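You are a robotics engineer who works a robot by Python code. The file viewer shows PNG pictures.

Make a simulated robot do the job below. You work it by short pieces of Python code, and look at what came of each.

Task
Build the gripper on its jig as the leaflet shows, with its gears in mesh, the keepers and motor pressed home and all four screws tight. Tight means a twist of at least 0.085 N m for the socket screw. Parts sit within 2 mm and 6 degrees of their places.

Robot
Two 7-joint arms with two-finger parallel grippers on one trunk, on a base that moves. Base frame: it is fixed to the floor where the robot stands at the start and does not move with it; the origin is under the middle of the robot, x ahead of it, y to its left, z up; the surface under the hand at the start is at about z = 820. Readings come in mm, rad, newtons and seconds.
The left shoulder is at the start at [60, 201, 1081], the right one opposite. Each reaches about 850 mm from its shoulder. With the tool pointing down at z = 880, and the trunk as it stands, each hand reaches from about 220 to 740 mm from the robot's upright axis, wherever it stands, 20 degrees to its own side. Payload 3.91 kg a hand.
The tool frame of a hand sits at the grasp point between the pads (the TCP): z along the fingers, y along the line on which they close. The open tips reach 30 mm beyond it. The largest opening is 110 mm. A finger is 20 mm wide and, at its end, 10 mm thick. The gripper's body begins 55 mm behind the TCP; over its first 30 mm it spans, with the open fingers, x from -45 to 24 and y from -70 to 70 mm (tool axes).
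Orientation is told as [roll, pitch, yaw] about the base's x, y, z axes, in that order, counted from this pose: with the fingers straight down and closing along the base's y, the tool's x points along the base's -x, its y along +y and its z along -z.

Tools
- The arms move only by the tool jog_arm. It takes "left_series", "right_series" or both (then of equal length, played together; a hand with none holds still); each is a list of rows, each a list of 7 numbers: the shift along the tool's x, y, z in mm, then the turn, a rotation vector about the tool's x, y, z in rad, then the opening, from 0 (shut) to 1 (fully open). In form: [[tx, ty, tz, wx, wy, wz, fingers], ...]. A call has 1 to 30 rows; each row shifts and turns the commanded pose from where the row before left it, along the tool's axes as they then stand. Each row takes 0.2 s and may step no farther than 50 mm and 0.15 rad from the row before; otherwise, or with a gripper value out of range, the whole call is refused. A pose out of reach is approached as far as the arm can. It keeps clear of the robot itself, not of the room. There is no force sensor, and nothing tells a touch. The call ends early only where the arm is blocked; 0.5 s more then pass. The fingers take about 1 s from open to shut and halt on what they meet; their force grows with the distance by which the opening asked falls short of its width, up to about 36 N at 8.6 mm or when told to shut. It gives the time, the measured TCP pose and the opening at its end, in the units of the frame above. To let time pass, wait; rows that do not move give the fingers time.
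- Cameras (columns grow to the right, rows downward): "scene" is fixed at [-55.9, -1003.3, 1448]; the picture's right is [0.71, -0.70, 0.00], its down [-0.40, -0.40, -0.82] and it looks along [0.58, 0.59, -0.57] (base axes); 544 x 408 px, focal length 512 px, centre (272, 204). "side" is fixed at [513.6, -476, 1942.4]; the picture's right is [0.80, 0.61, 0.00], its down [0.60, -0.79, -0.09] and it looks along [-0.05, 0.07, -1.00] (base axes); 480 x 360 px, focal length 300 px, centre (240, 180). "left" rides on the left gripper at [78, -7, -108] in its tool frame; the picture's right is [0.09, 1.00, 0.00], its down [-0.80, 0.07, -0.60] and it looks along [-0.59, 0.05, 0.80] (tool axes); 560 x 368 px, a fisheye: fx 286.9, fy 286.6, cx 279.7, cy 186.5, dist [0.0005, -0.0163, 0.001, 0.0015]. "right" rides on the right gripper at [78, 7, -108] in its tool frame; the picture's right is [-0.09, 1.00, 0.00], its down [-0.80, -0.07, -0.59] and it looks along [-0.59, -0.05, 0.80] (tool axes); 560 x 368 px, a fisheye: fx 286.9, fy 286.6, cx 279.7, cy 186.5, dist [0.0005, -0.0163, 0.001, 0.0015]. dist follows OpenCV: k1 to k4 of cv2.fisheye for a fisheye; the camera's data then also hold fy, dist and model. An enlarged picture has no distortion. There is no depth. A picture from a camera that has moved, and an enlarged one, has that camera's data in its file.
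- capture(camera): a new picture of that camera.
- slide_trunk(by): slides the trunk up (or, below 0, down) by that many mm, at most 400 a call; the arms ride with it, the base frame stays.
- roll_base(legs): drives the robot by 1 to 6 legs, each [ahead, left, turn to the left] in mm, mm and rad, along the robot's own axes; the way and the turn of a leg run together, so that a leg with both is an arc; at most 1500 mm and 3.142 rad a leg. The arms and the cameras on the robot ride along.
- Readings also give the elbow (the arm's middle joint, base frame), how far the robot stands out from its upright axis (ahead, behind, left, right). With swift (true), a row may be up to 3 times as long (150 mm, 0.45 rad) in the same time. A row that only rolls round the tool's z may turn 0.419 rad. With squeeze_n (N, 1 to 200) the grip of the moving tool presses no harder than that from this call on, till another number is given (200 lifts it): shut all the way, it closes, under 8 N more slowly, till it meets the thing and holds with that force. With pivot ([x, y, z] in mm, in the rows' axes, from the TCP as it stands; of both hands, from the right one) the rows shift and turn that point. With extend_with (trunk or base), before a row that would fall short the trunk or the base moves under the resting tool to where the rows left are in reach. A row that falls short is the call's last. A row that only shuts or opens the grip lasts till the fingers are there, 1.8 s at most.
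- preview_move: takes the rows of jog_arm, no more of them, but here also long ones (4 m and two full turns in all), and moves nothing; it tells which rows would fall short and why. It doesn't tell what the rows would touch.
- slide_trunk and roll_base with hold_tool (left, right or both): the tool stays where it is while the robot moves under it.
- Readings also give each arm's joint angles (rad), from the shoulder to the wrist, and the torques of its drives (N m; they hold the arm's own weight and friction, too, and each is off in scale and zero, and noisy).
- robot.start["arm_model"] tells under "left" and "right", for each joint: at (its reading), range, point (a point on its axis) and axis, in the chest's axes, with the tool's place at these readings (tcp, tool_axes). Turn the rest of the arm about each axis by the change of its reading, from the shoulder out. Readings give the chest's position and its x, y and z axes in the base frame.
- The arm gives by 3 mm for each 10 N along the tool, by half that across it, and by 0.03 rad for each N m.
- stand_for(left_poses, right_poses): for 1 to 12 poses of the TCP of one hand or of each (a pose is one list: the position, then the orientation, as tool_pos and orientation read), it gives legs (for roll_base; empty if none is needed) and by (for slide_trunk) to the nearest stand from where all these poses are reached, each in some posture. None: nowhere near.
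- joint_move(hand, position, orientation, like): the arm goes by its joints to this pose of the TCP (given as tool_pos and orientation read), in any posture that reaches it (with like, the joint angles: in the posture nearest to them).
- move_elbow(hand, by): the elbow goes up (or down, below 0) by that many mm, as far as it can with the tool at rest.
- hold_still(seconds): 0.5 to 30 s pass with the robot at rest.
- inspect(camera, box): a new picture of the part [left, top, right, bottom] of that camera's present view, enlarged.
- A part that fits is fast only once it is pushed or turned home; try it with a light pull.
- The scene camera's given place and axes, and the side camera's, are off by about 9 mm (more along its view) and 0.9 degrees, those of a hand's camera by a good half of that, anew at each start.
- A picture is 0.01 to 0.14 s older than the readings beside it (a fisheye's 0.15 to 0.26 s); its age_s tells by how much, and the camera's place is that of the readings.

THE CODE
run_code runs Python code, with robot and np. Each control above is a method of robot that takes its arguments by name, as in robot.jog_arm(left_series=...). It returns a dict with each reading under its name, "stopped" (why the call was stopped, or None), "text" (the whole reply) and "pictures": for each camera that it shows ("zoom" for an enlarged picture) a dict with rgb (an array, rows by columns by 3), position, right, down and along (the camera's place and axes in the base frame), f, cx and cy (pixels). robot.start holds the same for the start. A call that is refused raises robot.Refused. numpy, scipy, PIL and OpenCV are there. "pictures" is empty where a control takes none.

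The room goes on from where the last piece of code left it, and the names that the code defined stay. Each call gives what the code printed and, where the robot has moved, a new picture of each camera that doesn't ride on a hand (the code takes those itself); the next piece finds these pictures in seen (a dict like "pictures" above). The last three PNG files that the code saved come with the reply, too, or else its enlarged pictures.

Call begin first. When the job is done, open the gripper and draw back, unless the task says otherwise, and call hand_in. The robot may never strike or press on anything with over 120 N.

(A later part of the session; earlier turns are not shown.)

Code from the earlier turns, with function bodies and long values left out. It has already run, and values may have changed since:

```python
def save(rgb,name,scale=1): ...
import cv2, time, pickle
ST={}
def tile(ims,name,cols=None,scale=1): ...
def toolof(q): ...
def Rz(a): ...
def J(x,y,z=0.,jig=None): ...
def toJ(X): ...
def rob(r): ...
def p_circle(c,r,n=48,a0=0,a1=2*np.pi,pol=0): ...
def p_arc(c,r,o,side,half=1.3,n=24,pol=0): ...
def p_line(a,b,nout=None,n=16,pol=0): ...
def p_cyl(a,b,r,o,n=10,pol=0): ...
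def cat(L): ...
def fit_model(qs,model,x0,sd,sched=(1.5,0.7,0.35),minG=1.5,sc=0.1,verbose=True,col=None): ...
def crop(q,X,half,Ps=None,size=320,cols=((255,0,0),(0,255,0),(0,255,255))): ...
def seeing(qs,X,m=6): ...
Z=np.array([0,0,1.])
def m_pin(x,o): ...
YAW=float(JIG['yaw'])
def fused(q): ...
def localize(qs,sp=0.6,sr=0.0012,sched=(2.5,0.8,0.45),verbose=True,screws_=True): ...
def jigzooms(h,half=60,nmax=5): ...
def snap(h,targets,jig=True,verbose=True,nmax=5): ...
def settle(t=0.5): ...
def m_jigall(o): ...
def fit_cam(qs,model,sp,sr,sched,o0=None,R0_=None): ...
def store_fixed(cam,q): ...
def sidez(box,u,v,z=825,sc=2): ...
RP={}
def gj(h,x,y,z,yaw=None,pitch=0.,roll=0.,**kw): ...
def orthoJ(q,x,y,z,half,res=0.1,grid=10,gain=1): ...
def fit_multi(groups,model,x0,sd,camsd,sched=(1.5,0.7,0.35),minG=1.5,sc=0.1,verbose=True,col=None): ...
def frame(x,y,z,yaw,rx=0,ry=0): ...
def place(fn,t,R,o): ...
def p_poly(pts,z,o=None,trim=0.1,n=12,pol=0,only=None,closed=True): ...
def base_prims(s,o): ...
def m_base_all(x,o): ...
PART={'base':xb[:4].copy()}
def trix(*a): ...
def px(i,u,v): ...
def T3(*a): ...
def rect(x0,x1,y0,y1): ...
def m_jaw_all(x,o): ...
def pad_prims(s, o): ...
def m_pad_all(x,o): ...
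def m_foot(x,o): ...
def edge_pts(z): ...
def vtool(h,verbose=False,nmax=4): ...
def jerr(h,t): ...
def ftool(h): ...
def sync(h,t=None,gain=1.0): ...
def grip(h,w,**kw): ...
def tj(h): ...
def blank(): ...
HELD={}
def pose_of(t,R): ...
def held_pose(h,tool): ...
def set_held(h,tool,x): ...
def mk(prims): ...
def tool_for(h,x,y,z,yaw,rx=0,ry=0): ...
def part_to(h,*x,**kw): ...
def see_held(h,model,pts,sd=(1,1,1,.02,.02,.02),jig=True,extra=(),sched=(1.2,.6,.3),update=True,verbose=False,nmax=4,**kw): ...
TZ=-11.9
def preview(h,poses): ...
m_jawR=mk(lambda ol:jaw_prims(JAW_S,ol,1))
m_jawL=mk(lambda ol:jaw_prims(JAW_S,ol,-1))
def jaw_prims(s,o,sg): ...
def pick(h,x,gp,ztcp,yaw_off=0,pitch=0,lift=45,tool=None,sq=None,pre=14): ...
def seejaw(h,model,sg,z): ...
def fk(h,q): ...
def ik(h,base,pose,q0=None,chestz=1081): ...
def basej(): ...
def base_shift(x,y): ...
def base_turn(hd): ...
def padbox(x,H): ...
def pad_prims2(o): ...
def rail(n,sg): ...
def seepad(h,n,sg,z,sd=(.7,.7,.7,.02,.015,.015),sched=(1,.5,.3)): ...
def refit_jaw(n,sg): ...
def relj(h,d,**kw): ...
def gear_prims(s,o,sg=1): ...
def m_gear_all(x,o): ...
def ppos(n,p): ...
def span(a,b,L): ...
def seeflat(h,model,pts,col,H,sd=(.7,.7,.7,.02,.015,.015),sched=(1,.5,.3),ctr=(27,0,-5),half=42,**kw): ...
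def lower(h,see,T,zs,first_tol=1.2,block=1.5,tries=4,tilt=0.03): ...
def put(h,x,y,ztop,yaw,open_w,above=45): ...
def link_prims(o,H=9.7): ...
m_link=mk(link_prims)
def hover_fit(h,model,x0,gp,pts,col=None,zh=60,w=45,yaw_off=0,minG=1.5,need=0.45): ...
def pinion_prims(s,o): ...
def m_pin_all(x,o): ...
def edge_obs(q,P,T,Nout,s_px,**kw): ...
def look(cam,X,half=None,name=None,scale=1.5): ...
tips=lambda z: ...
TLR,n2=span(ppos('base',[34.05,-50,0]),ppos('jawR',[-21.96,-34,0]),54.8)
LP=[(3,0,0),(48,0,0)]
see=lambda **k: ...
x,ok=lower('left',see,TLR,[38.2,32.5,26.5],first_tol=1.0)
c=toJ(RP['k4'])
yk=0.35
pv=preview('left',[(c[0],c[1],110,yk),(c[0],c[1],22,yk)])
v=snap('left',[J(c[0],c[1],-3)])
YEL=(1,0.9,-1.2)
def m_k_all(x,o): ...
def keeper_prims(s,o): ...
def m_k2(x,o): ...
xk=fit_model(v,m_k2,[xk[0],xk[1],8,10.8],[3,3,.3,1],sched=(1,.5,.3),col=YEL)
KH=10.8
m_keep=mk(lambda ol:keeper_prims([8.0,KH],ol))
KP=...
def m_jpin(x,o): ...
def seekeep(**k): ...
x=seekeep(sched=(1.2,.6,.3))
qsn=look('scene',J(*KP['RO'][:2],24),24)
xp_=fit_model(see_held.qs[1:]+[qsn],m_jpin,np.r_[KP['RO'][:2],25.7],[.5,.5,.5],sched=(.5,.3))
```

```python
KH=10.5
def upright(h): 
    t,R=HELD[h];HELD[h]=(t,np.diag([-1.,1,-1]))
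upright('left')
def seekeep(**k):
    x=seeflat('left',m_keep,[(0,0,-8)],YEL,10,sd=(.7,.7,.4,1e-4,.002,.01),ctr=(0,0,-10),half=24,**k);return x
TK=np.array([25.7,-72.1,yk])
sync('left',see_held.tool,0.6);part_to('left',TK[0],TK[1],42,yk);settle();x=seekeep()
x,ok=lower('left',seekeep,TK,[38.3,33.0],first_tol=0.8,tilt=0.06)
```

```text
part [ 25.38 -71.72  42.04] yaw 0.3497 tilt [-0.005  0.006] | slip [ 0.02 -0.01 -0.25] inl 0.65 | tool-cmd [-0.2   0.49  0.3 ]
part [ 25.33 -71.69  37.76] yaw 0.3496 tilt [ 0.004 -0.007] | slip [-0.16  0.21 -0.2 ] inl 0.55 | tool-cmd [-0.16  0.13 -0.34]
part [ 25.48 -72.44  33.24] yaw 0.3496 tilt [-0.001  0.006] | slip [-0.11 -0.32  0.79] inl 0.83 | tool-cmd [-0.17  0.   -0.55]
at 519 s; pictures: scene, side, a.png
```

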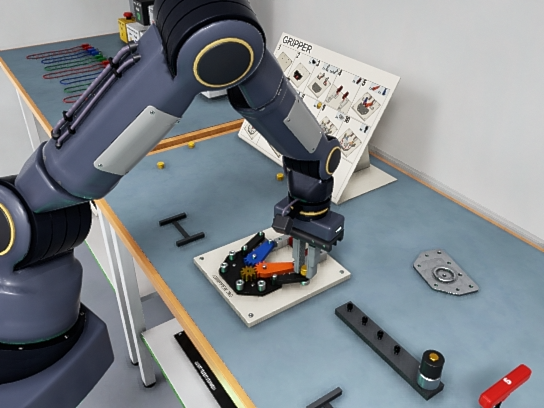

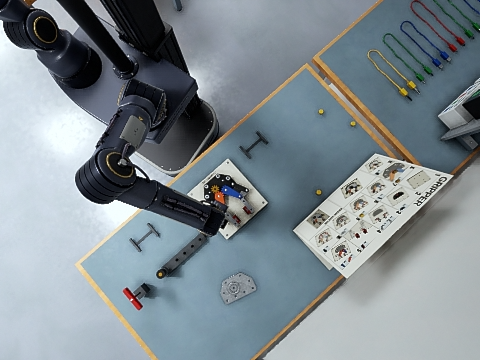

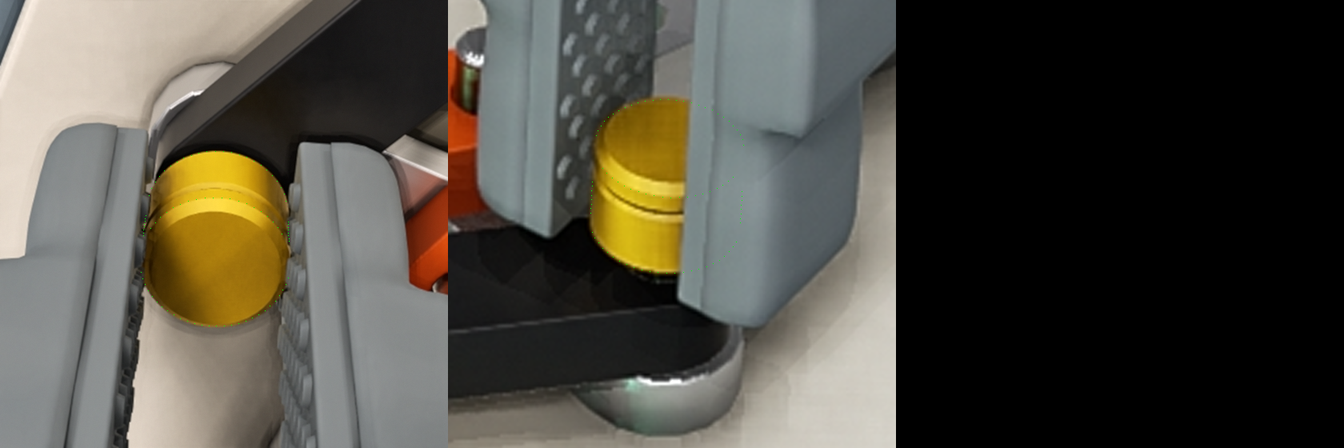

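```python
sync('left',see_held.tool,0.4)
def seekeep(**k):
    return seeflat('left',m_keep,[(0,0,-8)],YEL,10,sd=(.7,.7,.7,1e-4,.002,.01),ctr=(0,0,-10),half=24,**k)
for dz in(3,3,3,3):
    relj('left',[0,0,-dz],step=1);settle();x=seekeep();print('   force ~%.0f N'%(jerr('left',see_held.tool)[0][2]/0.3),HELD['left'][0])
```

```text
part [ 25.58 -72.77  30.3 ] yaw 0.3496 tilt [-0.001  0.009] | slip [ 0.16  0.06 -0.3 ] inl 0.72 | tool-cmd [-0.18 -0.39  0.03]
   force ~0 N [-0.738  0.186 20.49 ]
part [ 25.85 -72.31  28.72] yaw 0.3499 tilt [-0.002  0.009] | slip [ 0.    0.01 -0.02] inl 0.71 | tool-cmd [0.06 0.09 1.47]
   force ~5 N [-0.742  0.195 20.506]
part [ 25.99 -72.21  28.51] yaw 0.3506 tilt [-0.003  0.009] | slip [ 0.1   0.04 -0.21] inl 0.69 | tool-cmd [0.09 0.17 4.46]
   force ~15 N [-0.848  0.2   20.712]
part [ 25.92 -72.14  28.57] yaw 0.3503 tilt [-0.005  0.007] | slip [-0.08 -0.05  0.24] inl 0.80 | tool-cmd [0.11 0.34 7.28]
   force ~24 N [-0.75   0.179 20.468]
at 524 s; pictures: scene, side, a.png
```

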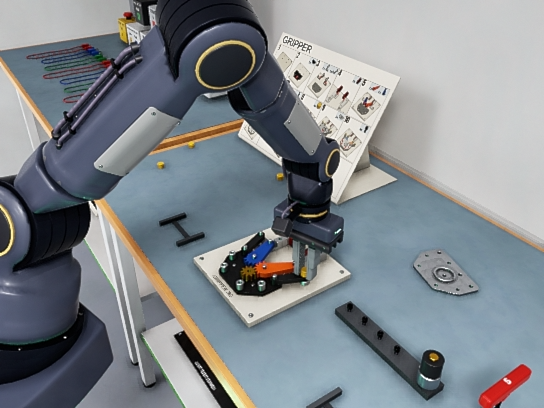

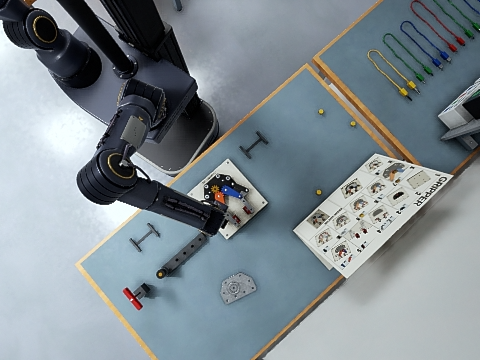

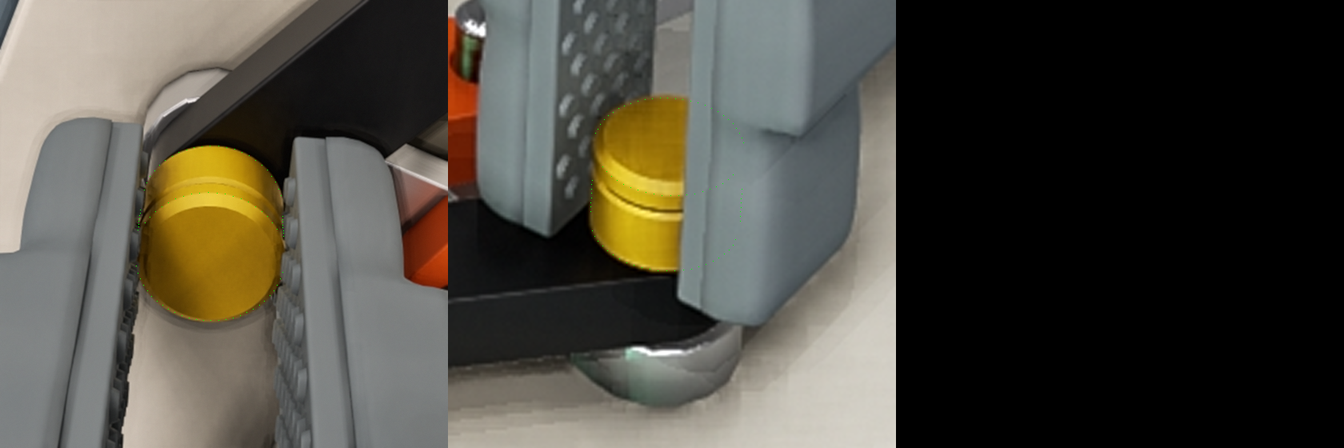

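```python
relj('left',[0,0,-2.7],step=1);settle();x=seekeep();d=jerr('left',see_held.tool)[0][2];print('   force ~%.0f N'%(d/0.3))
def jawz(n,sg):
    m=m_jawR if sg>0 else m_jawL;q=look('scene',J(50,-50*sg,15),45)
    return q
qa0=look('scene',J(35,-62,15),30)
relj('left',[0,0,d+2.0],step=2);settle();x=seekeep()
qa1=look('scene',J(35,-62,15),30)
tile([qa0['rgb'],qa1['rgb'],np.clip(np.abs(qa0['rgb'].astype(int)-qa1['rgb'])*4,0,255)],'a.png',3,0.9)
```

```text
part [ 26.35 -72.07  28.26] yaw 0.3507 tilt [-0.004  0.009] | slip [0.11 0.14 0.27] inl 0.54 | tool-cmd [0.43 0.26 9.39]
   force ~31 N
part [ 25.49 -72.52  30.83] yaw 0.3496 tilt [-0.001  0.008] | slip [-0.23 -0.35  0.78] inl 0.53 | tool-cmd [-0.15  0.09 -0.21]
at 528 s; pictures: scene, side, a.png
```

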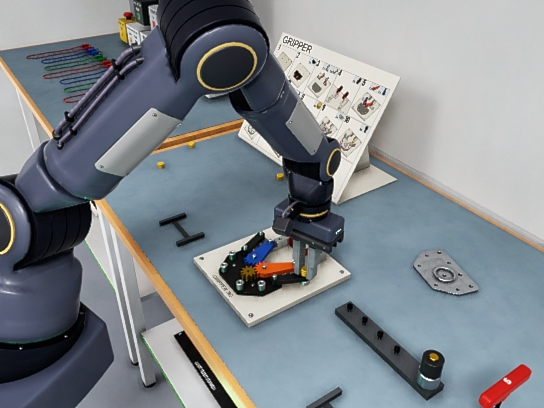

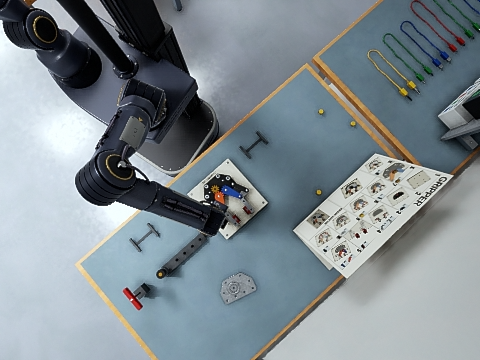

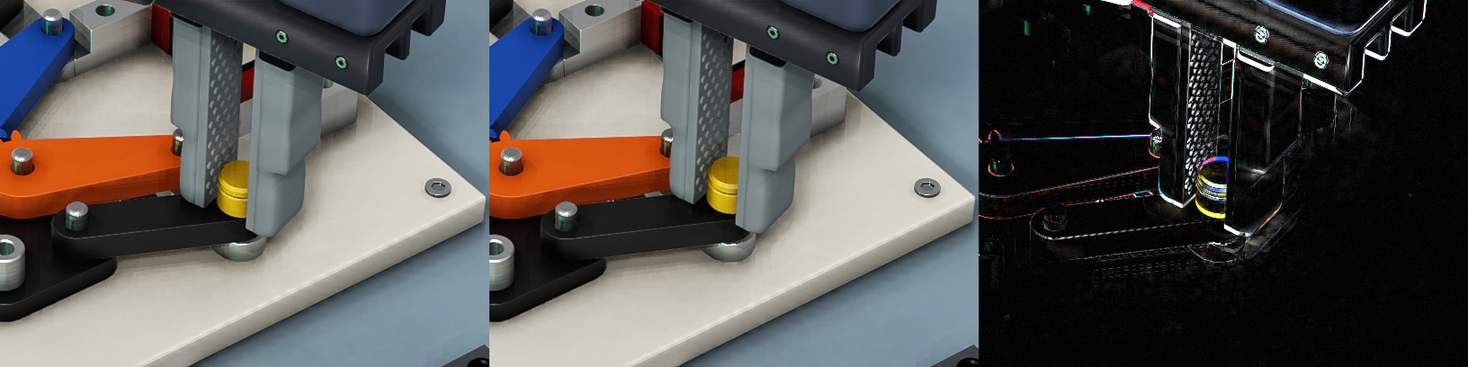

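```python
relj('left',[0,0,-2.3],step=1);settle();grip('left',26);relj('left',[0,0,40],step=13);settle()
qs=snap('left',[J(25.7,-72.1,24)]);sync('left',toolof(qs[0]));qsn=look('scene',J(25.7,-72.1,22),20)
xk=fit_model(qs+[qsn],m_keep,[25.7,-72.1,28.7,0,0,0],[1,1,1,1e-4,.02,.02],sched=(1,.5,.3),col=YEL)
PART['linkR']=fit_model([look('scene',J(0,-61,15),42)],m_link,PART['linkR'],[.3,.3,.5,.01,.005,.01],sched=(.6,.3),minG=0.8)
g_=lambda im,k=1.7:np.clip(255*(np.asarray(im)/255.)**(1/k),0,255)
tile([g_(crop(qsn,J(25.7,-72.1,20),16,[m_keep(xk,qsn['o'])[0],m_link(PART['linkR'],qsn['o'])[0]],650)),g_(crop(qs[0],J(25.7,-72.1,22),16,None,650))],'a.png')
```

```text
loc left shift [-0.596 -0.162 -0.509] rot [-0.63   0.571  0.185] sides [11 69 69  0] screws 0 med 0.021 inl 0.99
fit [ 25.578 -71.903  28.431   0.     -0.      0.008] sd [0.026 0.025 0.041 0.    0.003 0.003] | n,inl: [(88, 0.89), (82, 0.79)]
fit [-24.597 -49.944  17.359  -0.392  -0.016   0.022] sd [0.15  0.216 0.232 0.003 0.004 0.003] | n,inl: [(160, 0.32)]
at 532 s; pictures: scene, side, a.png
```

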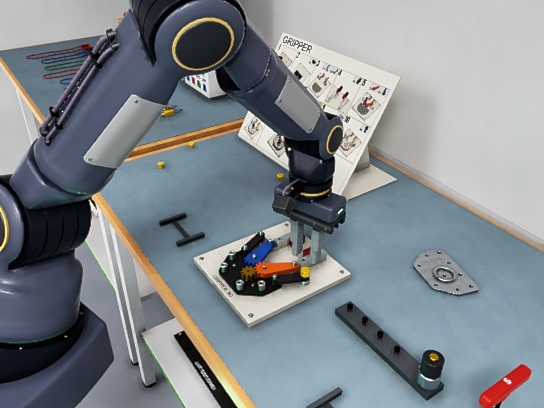

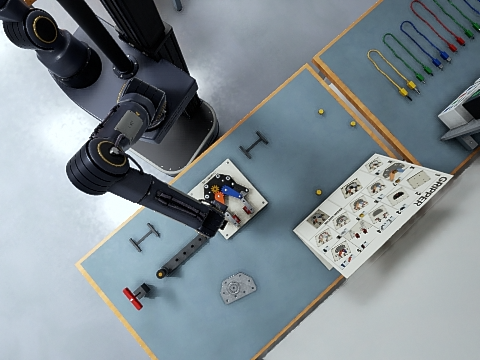

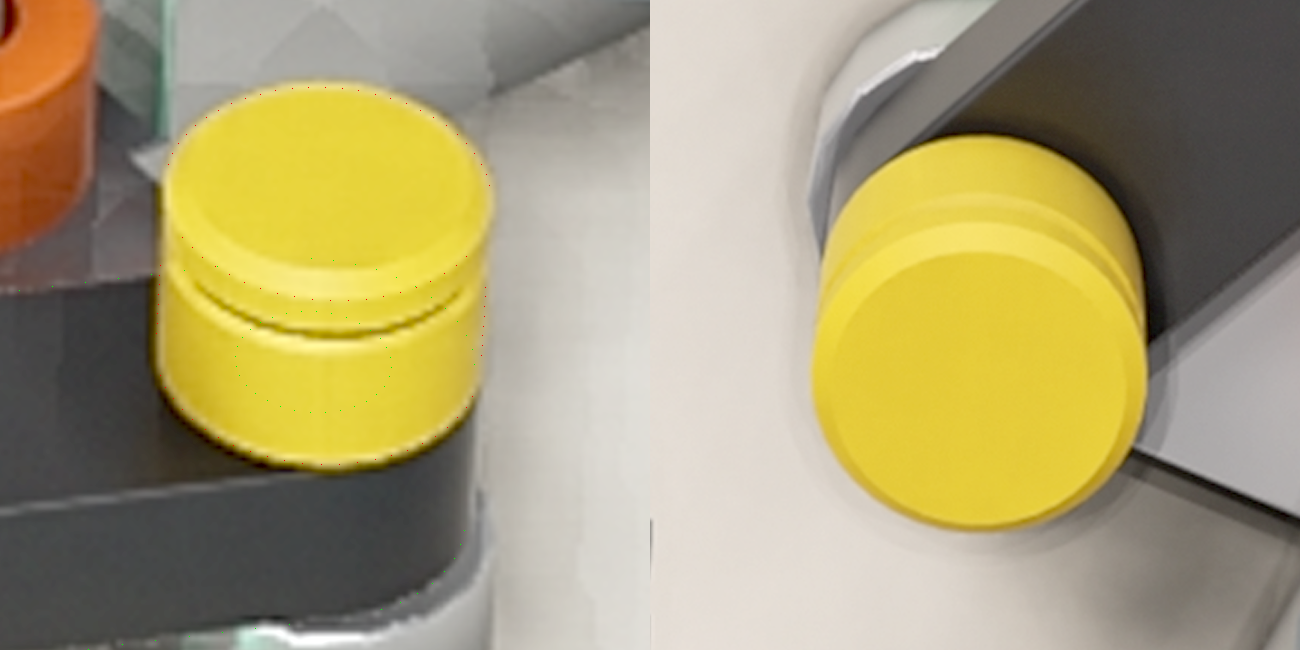

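```python
def press_top(h,x,y,ztop,F,yaw,watch=None):
    gj(h,x,y,ztop+30+12,yaw,g=0);settle(1.0);sync(h,vtool(h),0.7)
    gj(h,x,y,ztop+30+2,yaw,step=5);settle();sync(h,vtool(h),0.5)
    for f in F:
        gj(h,x,y,ztop+30-0.3*f,yaw,step=1.5);settle(1.0);tl=vtool(h);e=jerr(h,tl)[0]
        print('tip z %.2f'%(toJ(tl[0])[2]-30),'xy err',e[:2].round(2),'force ~%.0f N'%(e[2]/0.3),ST[h+'_joint torques'])
    if watch: watch()
    gj(h,x,y,ztop+30+12,yaw,step=4)
press_top('left',25.6,-72,29.5,[5,15,30,45],yk,lambda:look('scene',J(25.7,-72.1,26),20,'a.png',1))
```

```text
tip z 30.58 xy err [ 0.1  -0.06] force ~9 N [-2.45, -9.33, -1.77, -2.73, 0.0, 0.04, 0.0]
tip z 30.18 xy err [-0.03  0.16] force ~17 N [-2.12, -7.59, -1.38, -1.59, -0.01, -0.07, -0.03]
tip z 30.06 xy err [-0.04  0.2 ] force ~32 N [-1.02, -4.9, 0.02, 0.05, -0.05, -0.37, 0.0]
tip z 29.80 xy err [0.1  0.59] force ~46 N [0.78, -1.21, 1.29, 2.05, 0.02, -0.8, -0.07]
at 545 s; pictures: scene, side, a.png
```

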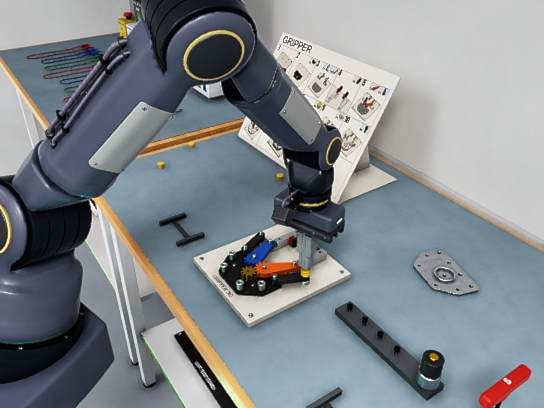

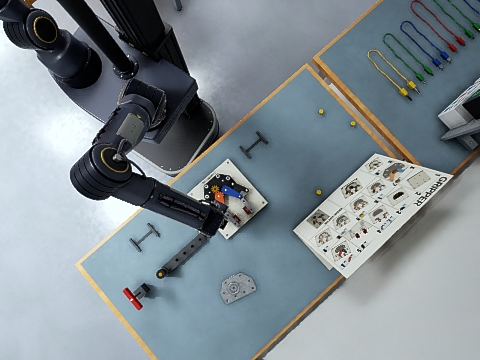

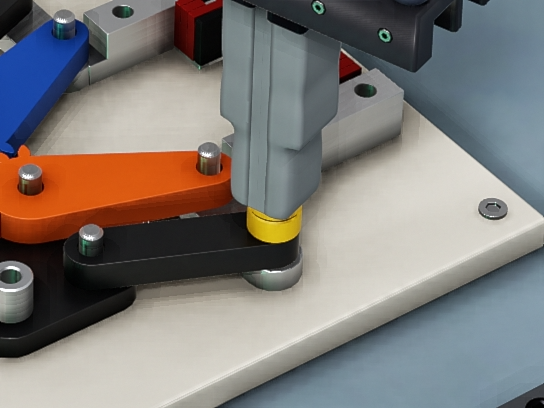

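```python
TIP=31.1
def pull_test(h,x,y,ztcp,yaw,openw,c,dz=1.6):
    gj(h,x,y,ztcp+22,yaw,g=openw/110);settle(1.0);sync(h,vtool(h),0.7);gj(h,x,y,ztcp,yaw,step=5);settle();sync(h,vtool(h),0.6)
    print('w',grip(h,0,squeeze_n=12));t0=vtool(h);qa0=look('scene',c,20)
    relj(h,[0,0,dz],step=0.5);settle();t1=vtool(h);qa1=look('scene',c,20)
    print('tool rose',(t1[0]-t0[0]).round(2),'tool-cmd',jerr(h,t0)[0].round(2),jerr(h,t1)[0].round(2))
    tile([qa0['rgb'],qa1['rgb'],np.clip(np.abs(qa0['rgb'].astype(int)-qa1['rgb'])*4,0,255)],'a.png',3,0.9)
pull_test('left',25.6,-72,21+TIP,yk,26,J(25,-66,15))
```

```text
w 15.2
tool rose [-0.43 -0.37  1.4 ] tool-cmd [ 0.02 -0.07 -1.43] [-0.34 -0.51 -0.04]
at 553 s; pictures: scene, side, a.png
```

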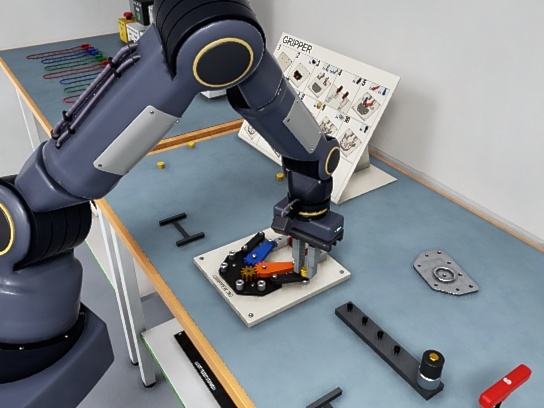

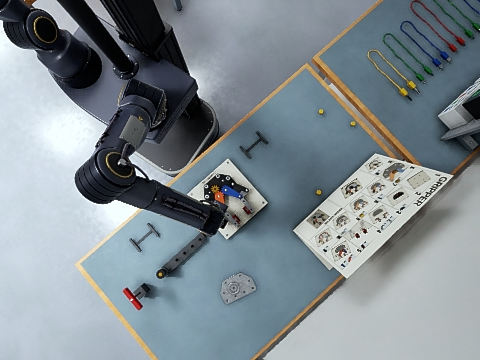

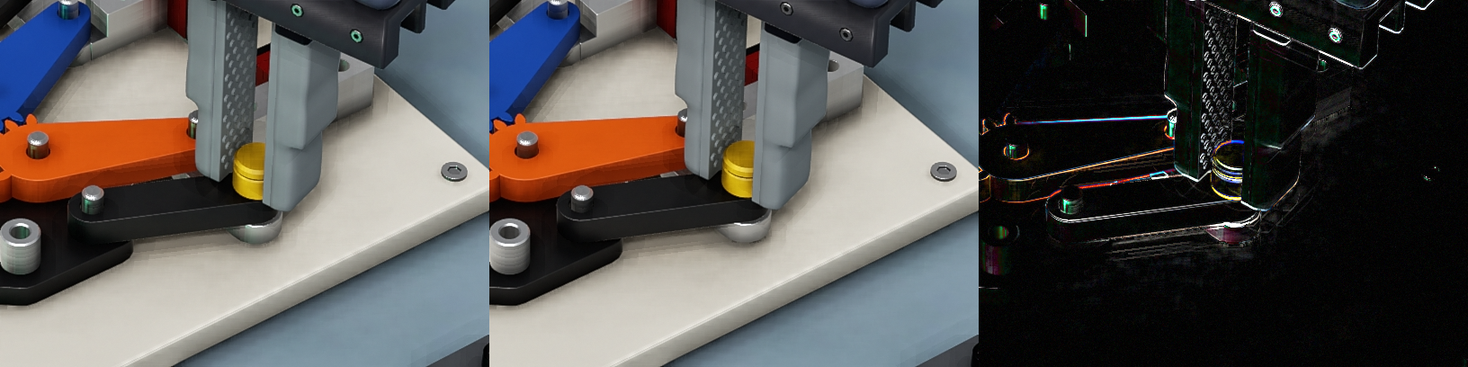

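```python
c=J(25,-70,15);qa1=look('scene',c,20)
relj('left',[0,0,-2.0],step=0.5);settle();t0=vtool('left');print(jerr('left',t0)[0]);qa0=look('scene',c,20)
def shift(qa,qb,X,half):
    a=cv2.cvtColor(crop(qa,X,half,None,128),cv2.COLOR_RGB2GRAY).astype(np.float32);b=cv2.cvtColor(crop(qb,X,half,None,128),cv2.COLOR_RGB2GRAY).astype(np.float32)
    W=np.eye(2,3,dtype=np.float32)
    try: cc,W=cv2.findTransformECC(a,b,W,cv2.MOTION_TRANSLATION,(3,100,1e-6),None,5)
    except cv2.error: return None
    return (W[:,2]*2*half/128*np.array([1,-1/0.82])).round(2),round(cc,3)
print('keeper',shift(qa0,qa1,J(20,-72,24),3),'jaw end',shift(qa0,qa1,J(22,-79,3),4),'link',shift(qa0,qa1,J(5,-72,13),6),'inner pin',shift(qa0,qa1,J(22,-39,24),3))
tile([g_(crop(q,c,20,None,600),1.5) for q in(qa0,qa1)],'a.png')
```

```text
[-0.012 -1.002  0.61 ]
keeper (array([-2.39,  1.15]), 0.246) jaw end None link (array([-0.78,  1.38]), 0.976) inner pin (array([-0.14,  1.69]), 0.887)
at 555 s; pictures: scene, side, a.png
```

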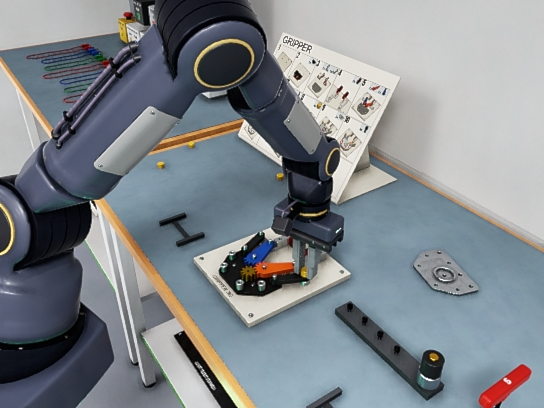

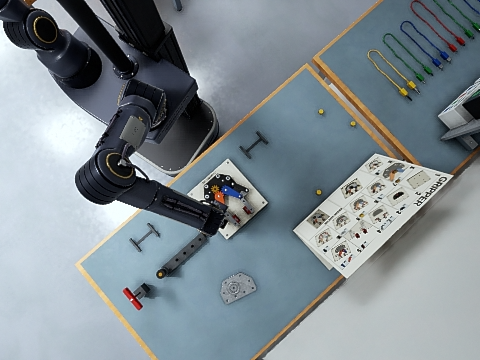

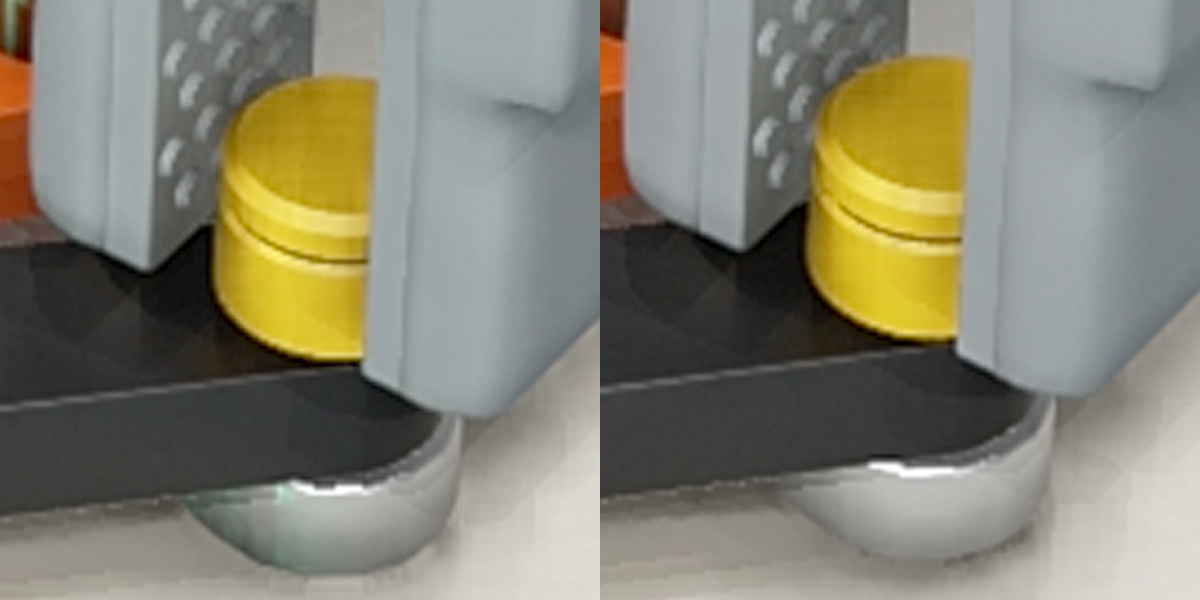

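```python
grip('left',26,squeeze_n=200);relj('left',[0,0,45],step=15);gj('left',20,-40,140,0.2)
print(base_shift(-570,190));print(base_shift(-495,190));sync('left')
def fetch_keeper(name,yaw):
    c=toJ(RP[name]);q=look('side',J(c[0],c[1],-1))
    pv=preview('left',[(c[0],c[1],110,yaw),(c[0],c[1],22,yaw)]);assert pv.startswith('every'),pv
    x,tl=hover_fit('left',m_keep,[c[0],c[1],TZ+KH,yaw,0,0],(0,0),[(0,0,-4)],YEL,w=36,need=0.6)
    x[3]=yaw
    pick('left',x,(0,0),TZ+TIP+3.2,tool=tl,lift=75)
    x=see_held('left',m_keep,[(0,0,-4)],sd=(1.5,1.5,.5,1e-4,.002,.002),jig=False,sched=(2,1,.5,.3),col=YEL);upright('left');print(HELD['left'][0])
fetch_keeper('k3',0.35)
```

```text
[-572.184  189.686   -1.31 ]
[-500.206  195.84    -1.313]
fit [205.774 266.33   -1.393   0.35   -0.      0.   ] sd [0.021 0.02  0.02  0.06  0.    0.   ] | n,inl: [(88, 0.9)]
at grasp [-0.36 -0.1  -0.11]
width 14.8 14.8
part [202.91 265.48  73.45] yaw 0.3501 tilt [0.001 0.001] | slip [ 0.1   0.42 -0.48] inl 0.91 | tool-cmd [-3.31 -1.4   0.21]
[-0.584  0.292 24.167]
at 571 s; pictures: scene, side, a.png
```

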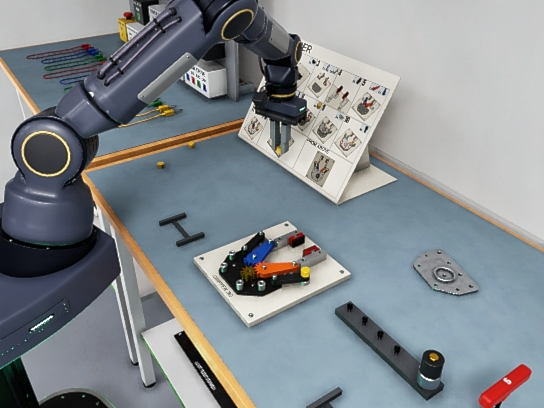

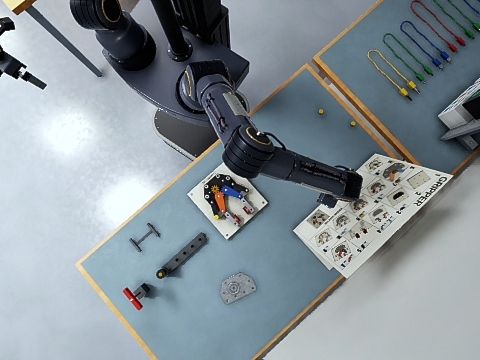

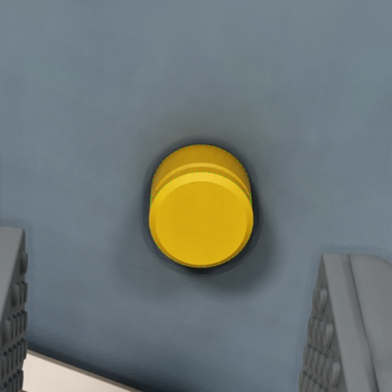

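```python
YK=1.4
def m_jpin(x,o):
    c=J(*x);return cat([p_circle(c,2.5,24),p_cyl(c-6.0*Z,c-1.5*Z,3.5,o,8)])
def keeper_on(key):
    p=KP[key];d=np.array([np.cos(YK),np.sin(YK)])*9
    part_to('left',p[0]+d[0],p[1]+d[1],85,YK);sync('left');part_to('left',p[0]+d[0],p[1]+d[1],56,YK);settle()
    qs=snap('left',[J(p[0],p[1],25)]);sync('left',toolof(qs[0]),0.6)
    xp_=fit_model(qs,m_jpin,np.r_[p[:2],25.6],[.7,.7,.02],sched=(.7,.4,.25))
    save(crop(qs[0],J(*xp_),10,m_jpin(xp_,qs[0]['o'])[0],300),'b.png')
    assert np.mean(np.abs(fit_model.e[0])<0.12)>0.5
    T=np.r_[xp_[:2],YK];part_to('left',T[0],T[1],42,YK);settle();x=seekeep(sched=(1.2,.6,.3))
    x,ok=lower('left',seekeep,T,[38.3,33.0,28.3],first_tol=0.8,tilt=0.06);print(HELD['left'][0]);return x,ok,T
def seekeep(**k):
    return seeflat('left',m_keep,[(0,0,-8)],YEL,10,sd=(.7,.7,.4,1e-4,.002,.005),ctr=(0,0,-10),half=24,**k)
gj('left',150,200,115,0.6)
x,ok,T=keeper_on('RI')
```

```text
loc left shift [ 0.327  0.124 -0.702] rot [ 0.353 -0.453  0.431] sides [65 85  0  0] screws 1 med 0.010 inl 1.00
fit [ 24.897 -39.71   25.6  ] sd [0.025 0.052 0.02 ] | n,inl: [(40, 0.6)]
part [ 25.5  -40.41  42.89] yaw 1.3991 tilt [-0.001 -0.001] | slip [-0.08 -0.54  1.04] inl 0.61 | tool-cmd [ 0.67 -0.14 -0.15]
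part [ 25.36 -40.96  37.65] yaw 1.3990 tilt [-0.003 -0.002] | slip [ 0.03  0.02 -0.04] inl 0.70 | tool-cmd [ 0.4  -1.24 -0.6 ]
part [ 25.35 -40.97  37.66] yaw 1.3990 tilt [-0.004 -0.002] | slip [ 0.01 -0.01  0.01] inl 0.70 | tool-cmd [ 0.41 -1.19 -0.65]
part [ 24.46 -40.27  38.89] yaw 1.4033 tilt [-0.001  0.001] | slip [-0.01 -0.06  0.11] inl 0.80 | tool-cmd [-0.4  -0.5   0.48]
part [ 24.6  -39.76  33.01] yaw 1.4036 tilt [-0.001  0.   ] | slip [-0.01  0.04 -0.03] inl 0.69 | tool-cmd [-0.25 -0.06  0.04]
part [ 24.25 -39.47  28.56] yaw 1.4036 tilt [-0.    -0.001] | slip [-0.01  0.08 -0.09] inl 0.66 | tool-cmd [-0.64  0.2   0.35]
[-0.112  0.285 23.178]
at 584 s; pictures: scene, side, b.png, a.png
```

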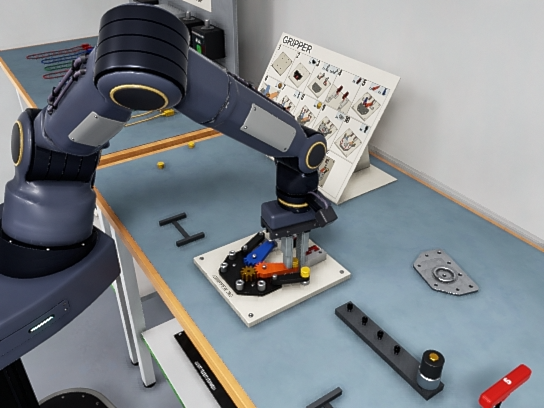

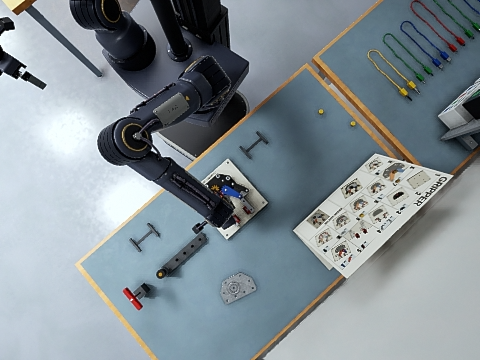

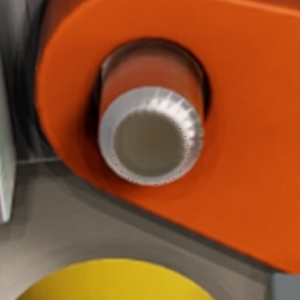

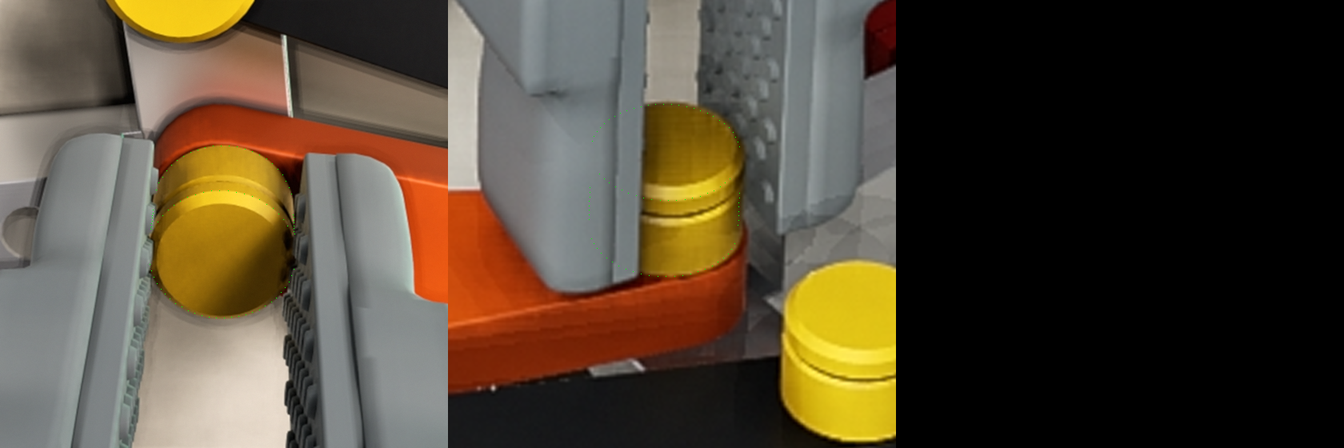

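```python
def press_pull(T,F=35,cview=None):
    sync('left',see_held.tool,0.5)
    relj('left',[0,0,-0.3*F],step=1.5);settle(1.0);x=seekeep();d=jerr('left',see_held.tool)[0][2];print('   force ~%.0f N'%(d/0.3),HELD['left'][0])
    c=J(T[0],T[1],15);qa0=look('scene',c,20)
    relj('left',[0,0,d+1.5],step=1.5);settle();x=seekeep();qa1=look('scene',c,20)
    tile([g_(crop(q,c,22,None,500),1.4) for q in(qa0,qa1)]+[np.clip(np.abs(crop(qa0,c,22,None,500).astype(int)-crop(qa1,c,22,None,500))*4,0,255)],'a.png')
    return x
x=press_pull(T)
```

```text
part [ 25.33 -39.36  26.56] yaw 1.4040 tilt [-0.003 -0.002] | slip [0.78 0.27 0.71] inl 0.40 | tool-cmd [-0.02 -0.01  7.97]
   force ~27 N [-0.509 -0.437 22.471]
part [ 24.8  -38.82  29.  ] yaw 1.4028 tilt [0.    0.001] | slip [-0.71 -0.15  1.85] inl 0.64 | tool-cmd [ 0.17  0.63 -0.91]
at 589 s; pictures: scene, side, a.png
```

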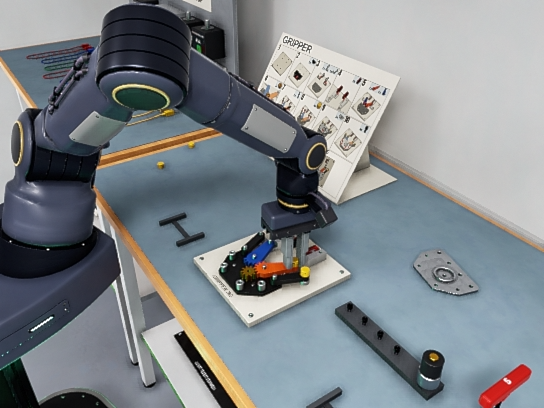

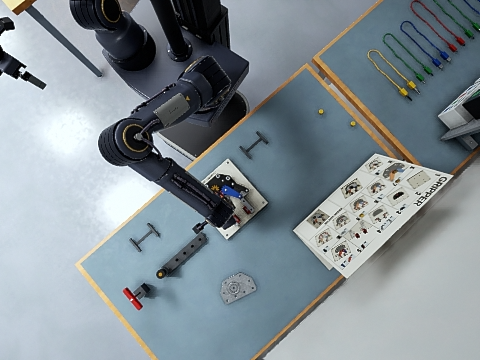

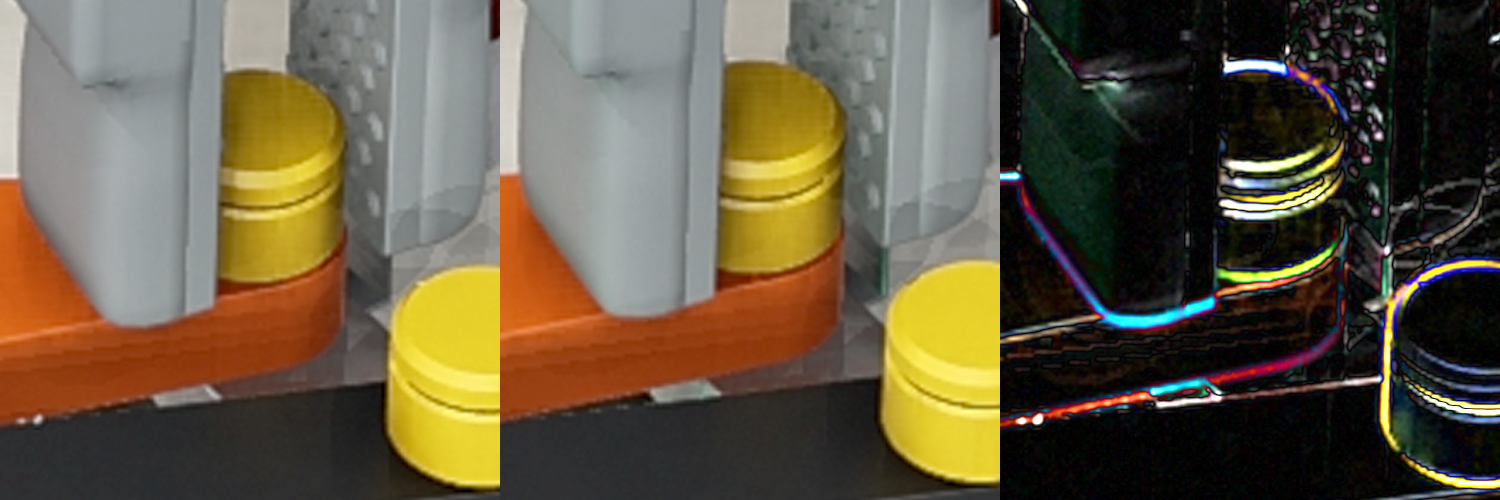

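```python
c=J(T[0],T[1]-8,15);qa0=look('scene',c,20);t0=vtool('left');relj('left',[0,0,1.3],step=0.7);settle();t1=vtool('left');qa1=look('scene',c,20)
print('tool moved',((t1[0]-t0[0])@Rz(YAW)).round(2),'neighbour',shift(qa0,qa1,J(25,-72,26),9),'gear',shift(qa0,qa1,J(5,-42,13),6))
tile([g_(crop(q,c,26,None,500),1.4) for q in(qa0,qa1)]+[np.clip(np.abs(crop(qa0,c,26,None,500).astype(int)-crop(qa1,c,26,None,500))*4,0,255)],'a.png')
dz=29.0+(t1[0]-t0[0])[2]-28.4;sync('left',t1,0.7);relj('left',[0,0,-dz],step=0.7);settle();grip('left',26);relj('left',[0,0,25],step=8)
def press_top(h,x,y,ztop,F,yaw,watch=None):
    gj(h,x,y,ztop+TIP+12,yaw,g=0);settle(1.0);sync(h,vtool(h),0.7)
    gj(h,x,y,ztop+TIP+2,yaw,step=5);settle();sync(h,vtool(h),0.5)
    for f in F:
        gj(h,x,y,ztop+TIP-0.3*f,yaw,step=1.5);settle(1.0);tl=vtool(h);e=jerr(h,tl)[0]
        print('tip z %.2f'%(toJ(tl[0])[2]-TIP),'xy err',e[:2].round(2),'force ~%.0f N'%(e[2]/0.3))
    if watch: watch()
    gj(h,x,y,ztop+TIP+12,yaw,step=4)
press_top('left',25,-39.6,29.5,[47],YK)
```

```text
tool moved [0.09 0.22 1.2 ] neighbour (array([-0.25,  1.39]), 0.991) gear (array([0.32, 1.32]), 0.986)
tip z 29.34 xy err [0.03 0.09] force ~46 N
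at 603 s; pictures: scene, side, a.png
```

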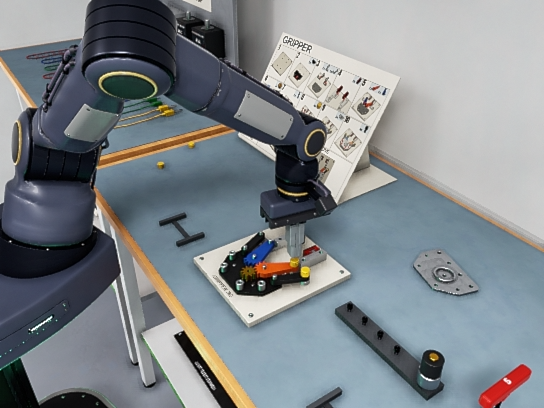

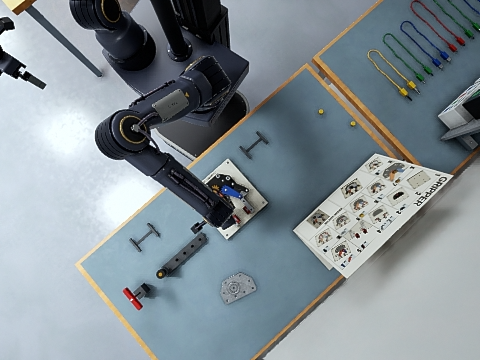

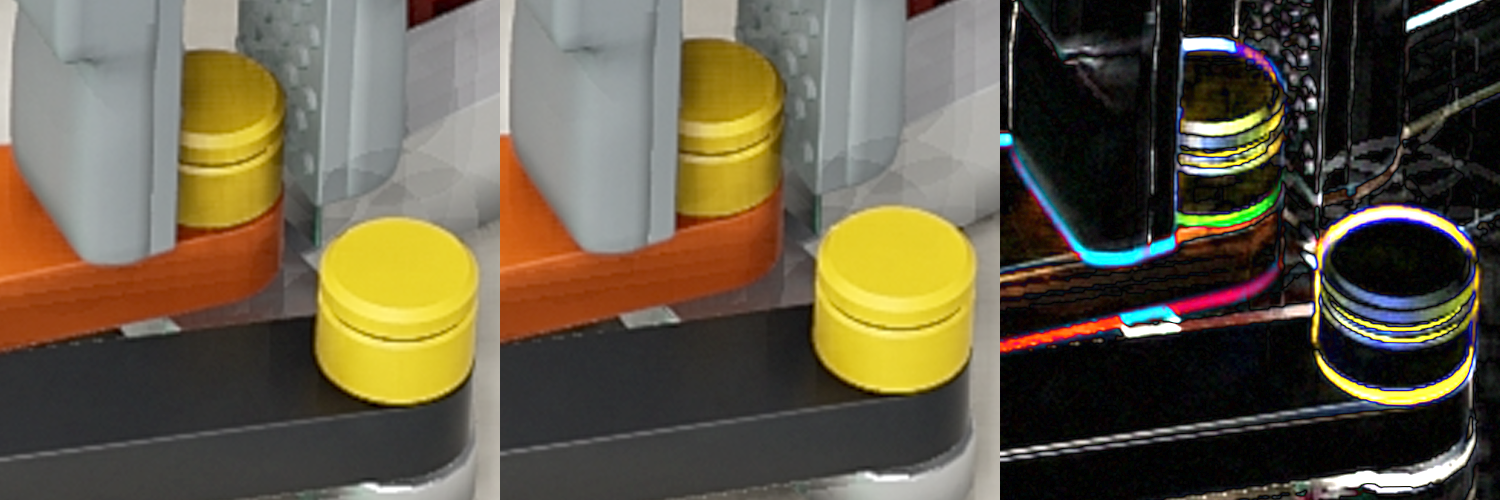

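```python
gj('left',25,0,120,0.9,g=36/110)
fetch_keeper('k1',0.9)
gj('left',0,200,115,1.2)
x,ok,T=keeper_on('LI')
```

```text
fit [-11.895 479.539  -1.393   0.9    -0.      0.   ] sd [0.021 0.021 0.02  0.06  0.    0.   ] | n,inl: [(88, 0.91)]
at grasp [-0.04  0.69  0.62]
width 14.9 14.9
part [-14.7  479.17  73.12] yaw 0.9021 tilt [-0.     0.001] | slip [-1.1  -0.25  0.16] inl 0.86 | tool-cmd [-1.71  0.56 -0.03]
[ 1.47   0.212 24.245]
loc left shift [ 0.384 -0.026 -0.365] rot [-0.448 -0.343 -0.579] sides [76 86 49  0] screws 2 med 0.014 inl 0.99
fit [25.308 39.586 25.6  ] sd [0.026 0.062 0.02 ] | n,inl: [(40, 0.53)]
part [25.52 39.53 40.87] yaw 1.4000 tilt [-0.002 -0.002] | slip [-0.01 -0.04  0.07] inl 0.58 | tool-cmd [ 0.19  0.02 -1.2 ]
part [25.83 39.15 38.05] yaw 1.4001 tilt [-0.003 -0.002] | slip [ 0.    0.13 -0.27] inl 0.47 | tool-cmd [ 0.48 -0.51  0.03]
part [25.76 40.03 34.33] yaw 1.4000 tilt [-0.006  0.   ] | slip [-0.01  0.03  0.  ] inl 0.65 | tool-cmd [0.45 0.52 1.32]
part [25.52 39.76 29.2 ] yaw 1.3998 tilt [-0.001  0.008] | slip [ 0.06 -0.08  0.22] inl 0.76 | tool-cmd [0.3  0.25 0.67]
[ 1.431  0.183 24.221]
at 625 s; pictures: scene, side, b.png, a.png
```

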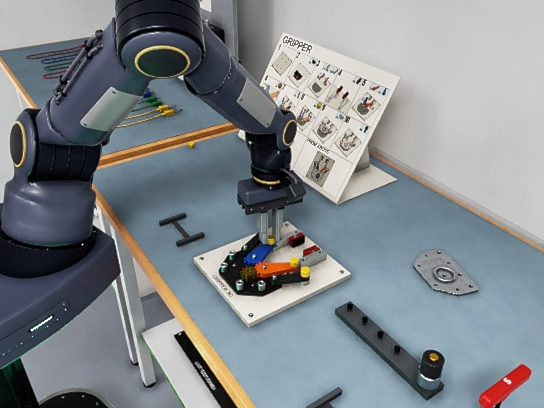

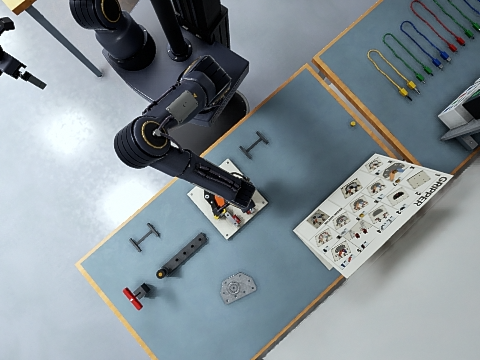

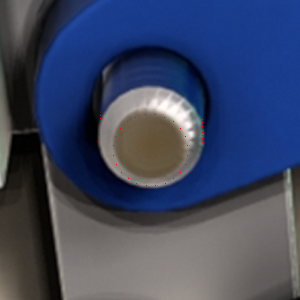

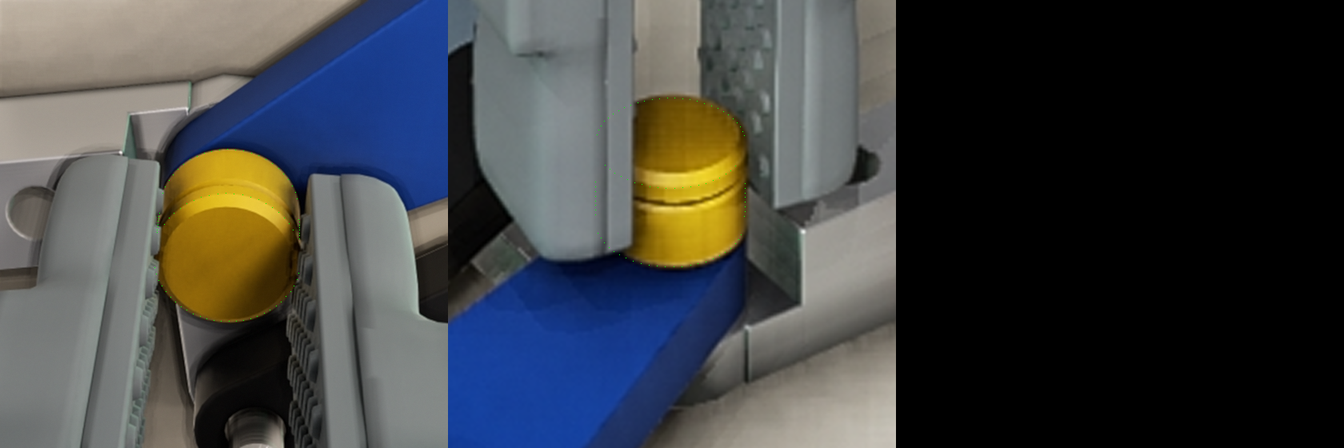

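```python
def finish_keeper(T,probes):
    sync('left',see_held.tool,0.5)
    relj('left',[0,0,-7.5],step=1.5);settle(1.0);t0=vtool('left');d=jerr('left',t0)[0][2];print('force ~%.0f N'%(d/0.3))
    c=J(T[0],T[1],15);qa0=look('scene',c,20)
    relj('left',[0,0,d+2.0],step=1.5);settle();t1=vtool('left');qa1=look('scene',c,20)
    rise=(t1[0]-t0[0])[2];print('tool moved',((t1[0]-t0[0])@Rz(YAW)).round(2),[shift(qa0,qa1,J(*p[:3]),p[3]) for p in probes])
    tile([g_(crop(q,c,30,None,500),1.4) for q in(qa0,qa1)]+[np.clip(np.abs(crop(qa0,c,30,None,500).astype(int)-crop(qa1,c,30,None,500))*4,0,255)],'a.png')
    sync('left',t1,0.7);relj('left',[0,0,-rise],step=0.7);settle();grip('left',26);relj('left',[0,0,25],step=8)
    press_top('left',T[0],T[1],29.5,[47],YK)
finish_keeper(T,[(36,31,12,6),(5,22,13,6)])
```

```text
force ~24 N
tool moved [ 0.25 -0.11  0.65] [(array([0.02, 0.45]), 0.995), (array([-0.09,  0.04]), 0.958)]
tip z 29.20 xy err [ 0.33 -0.83] force ~46 N
at 641 s; pictures: scene, side, a.png
```

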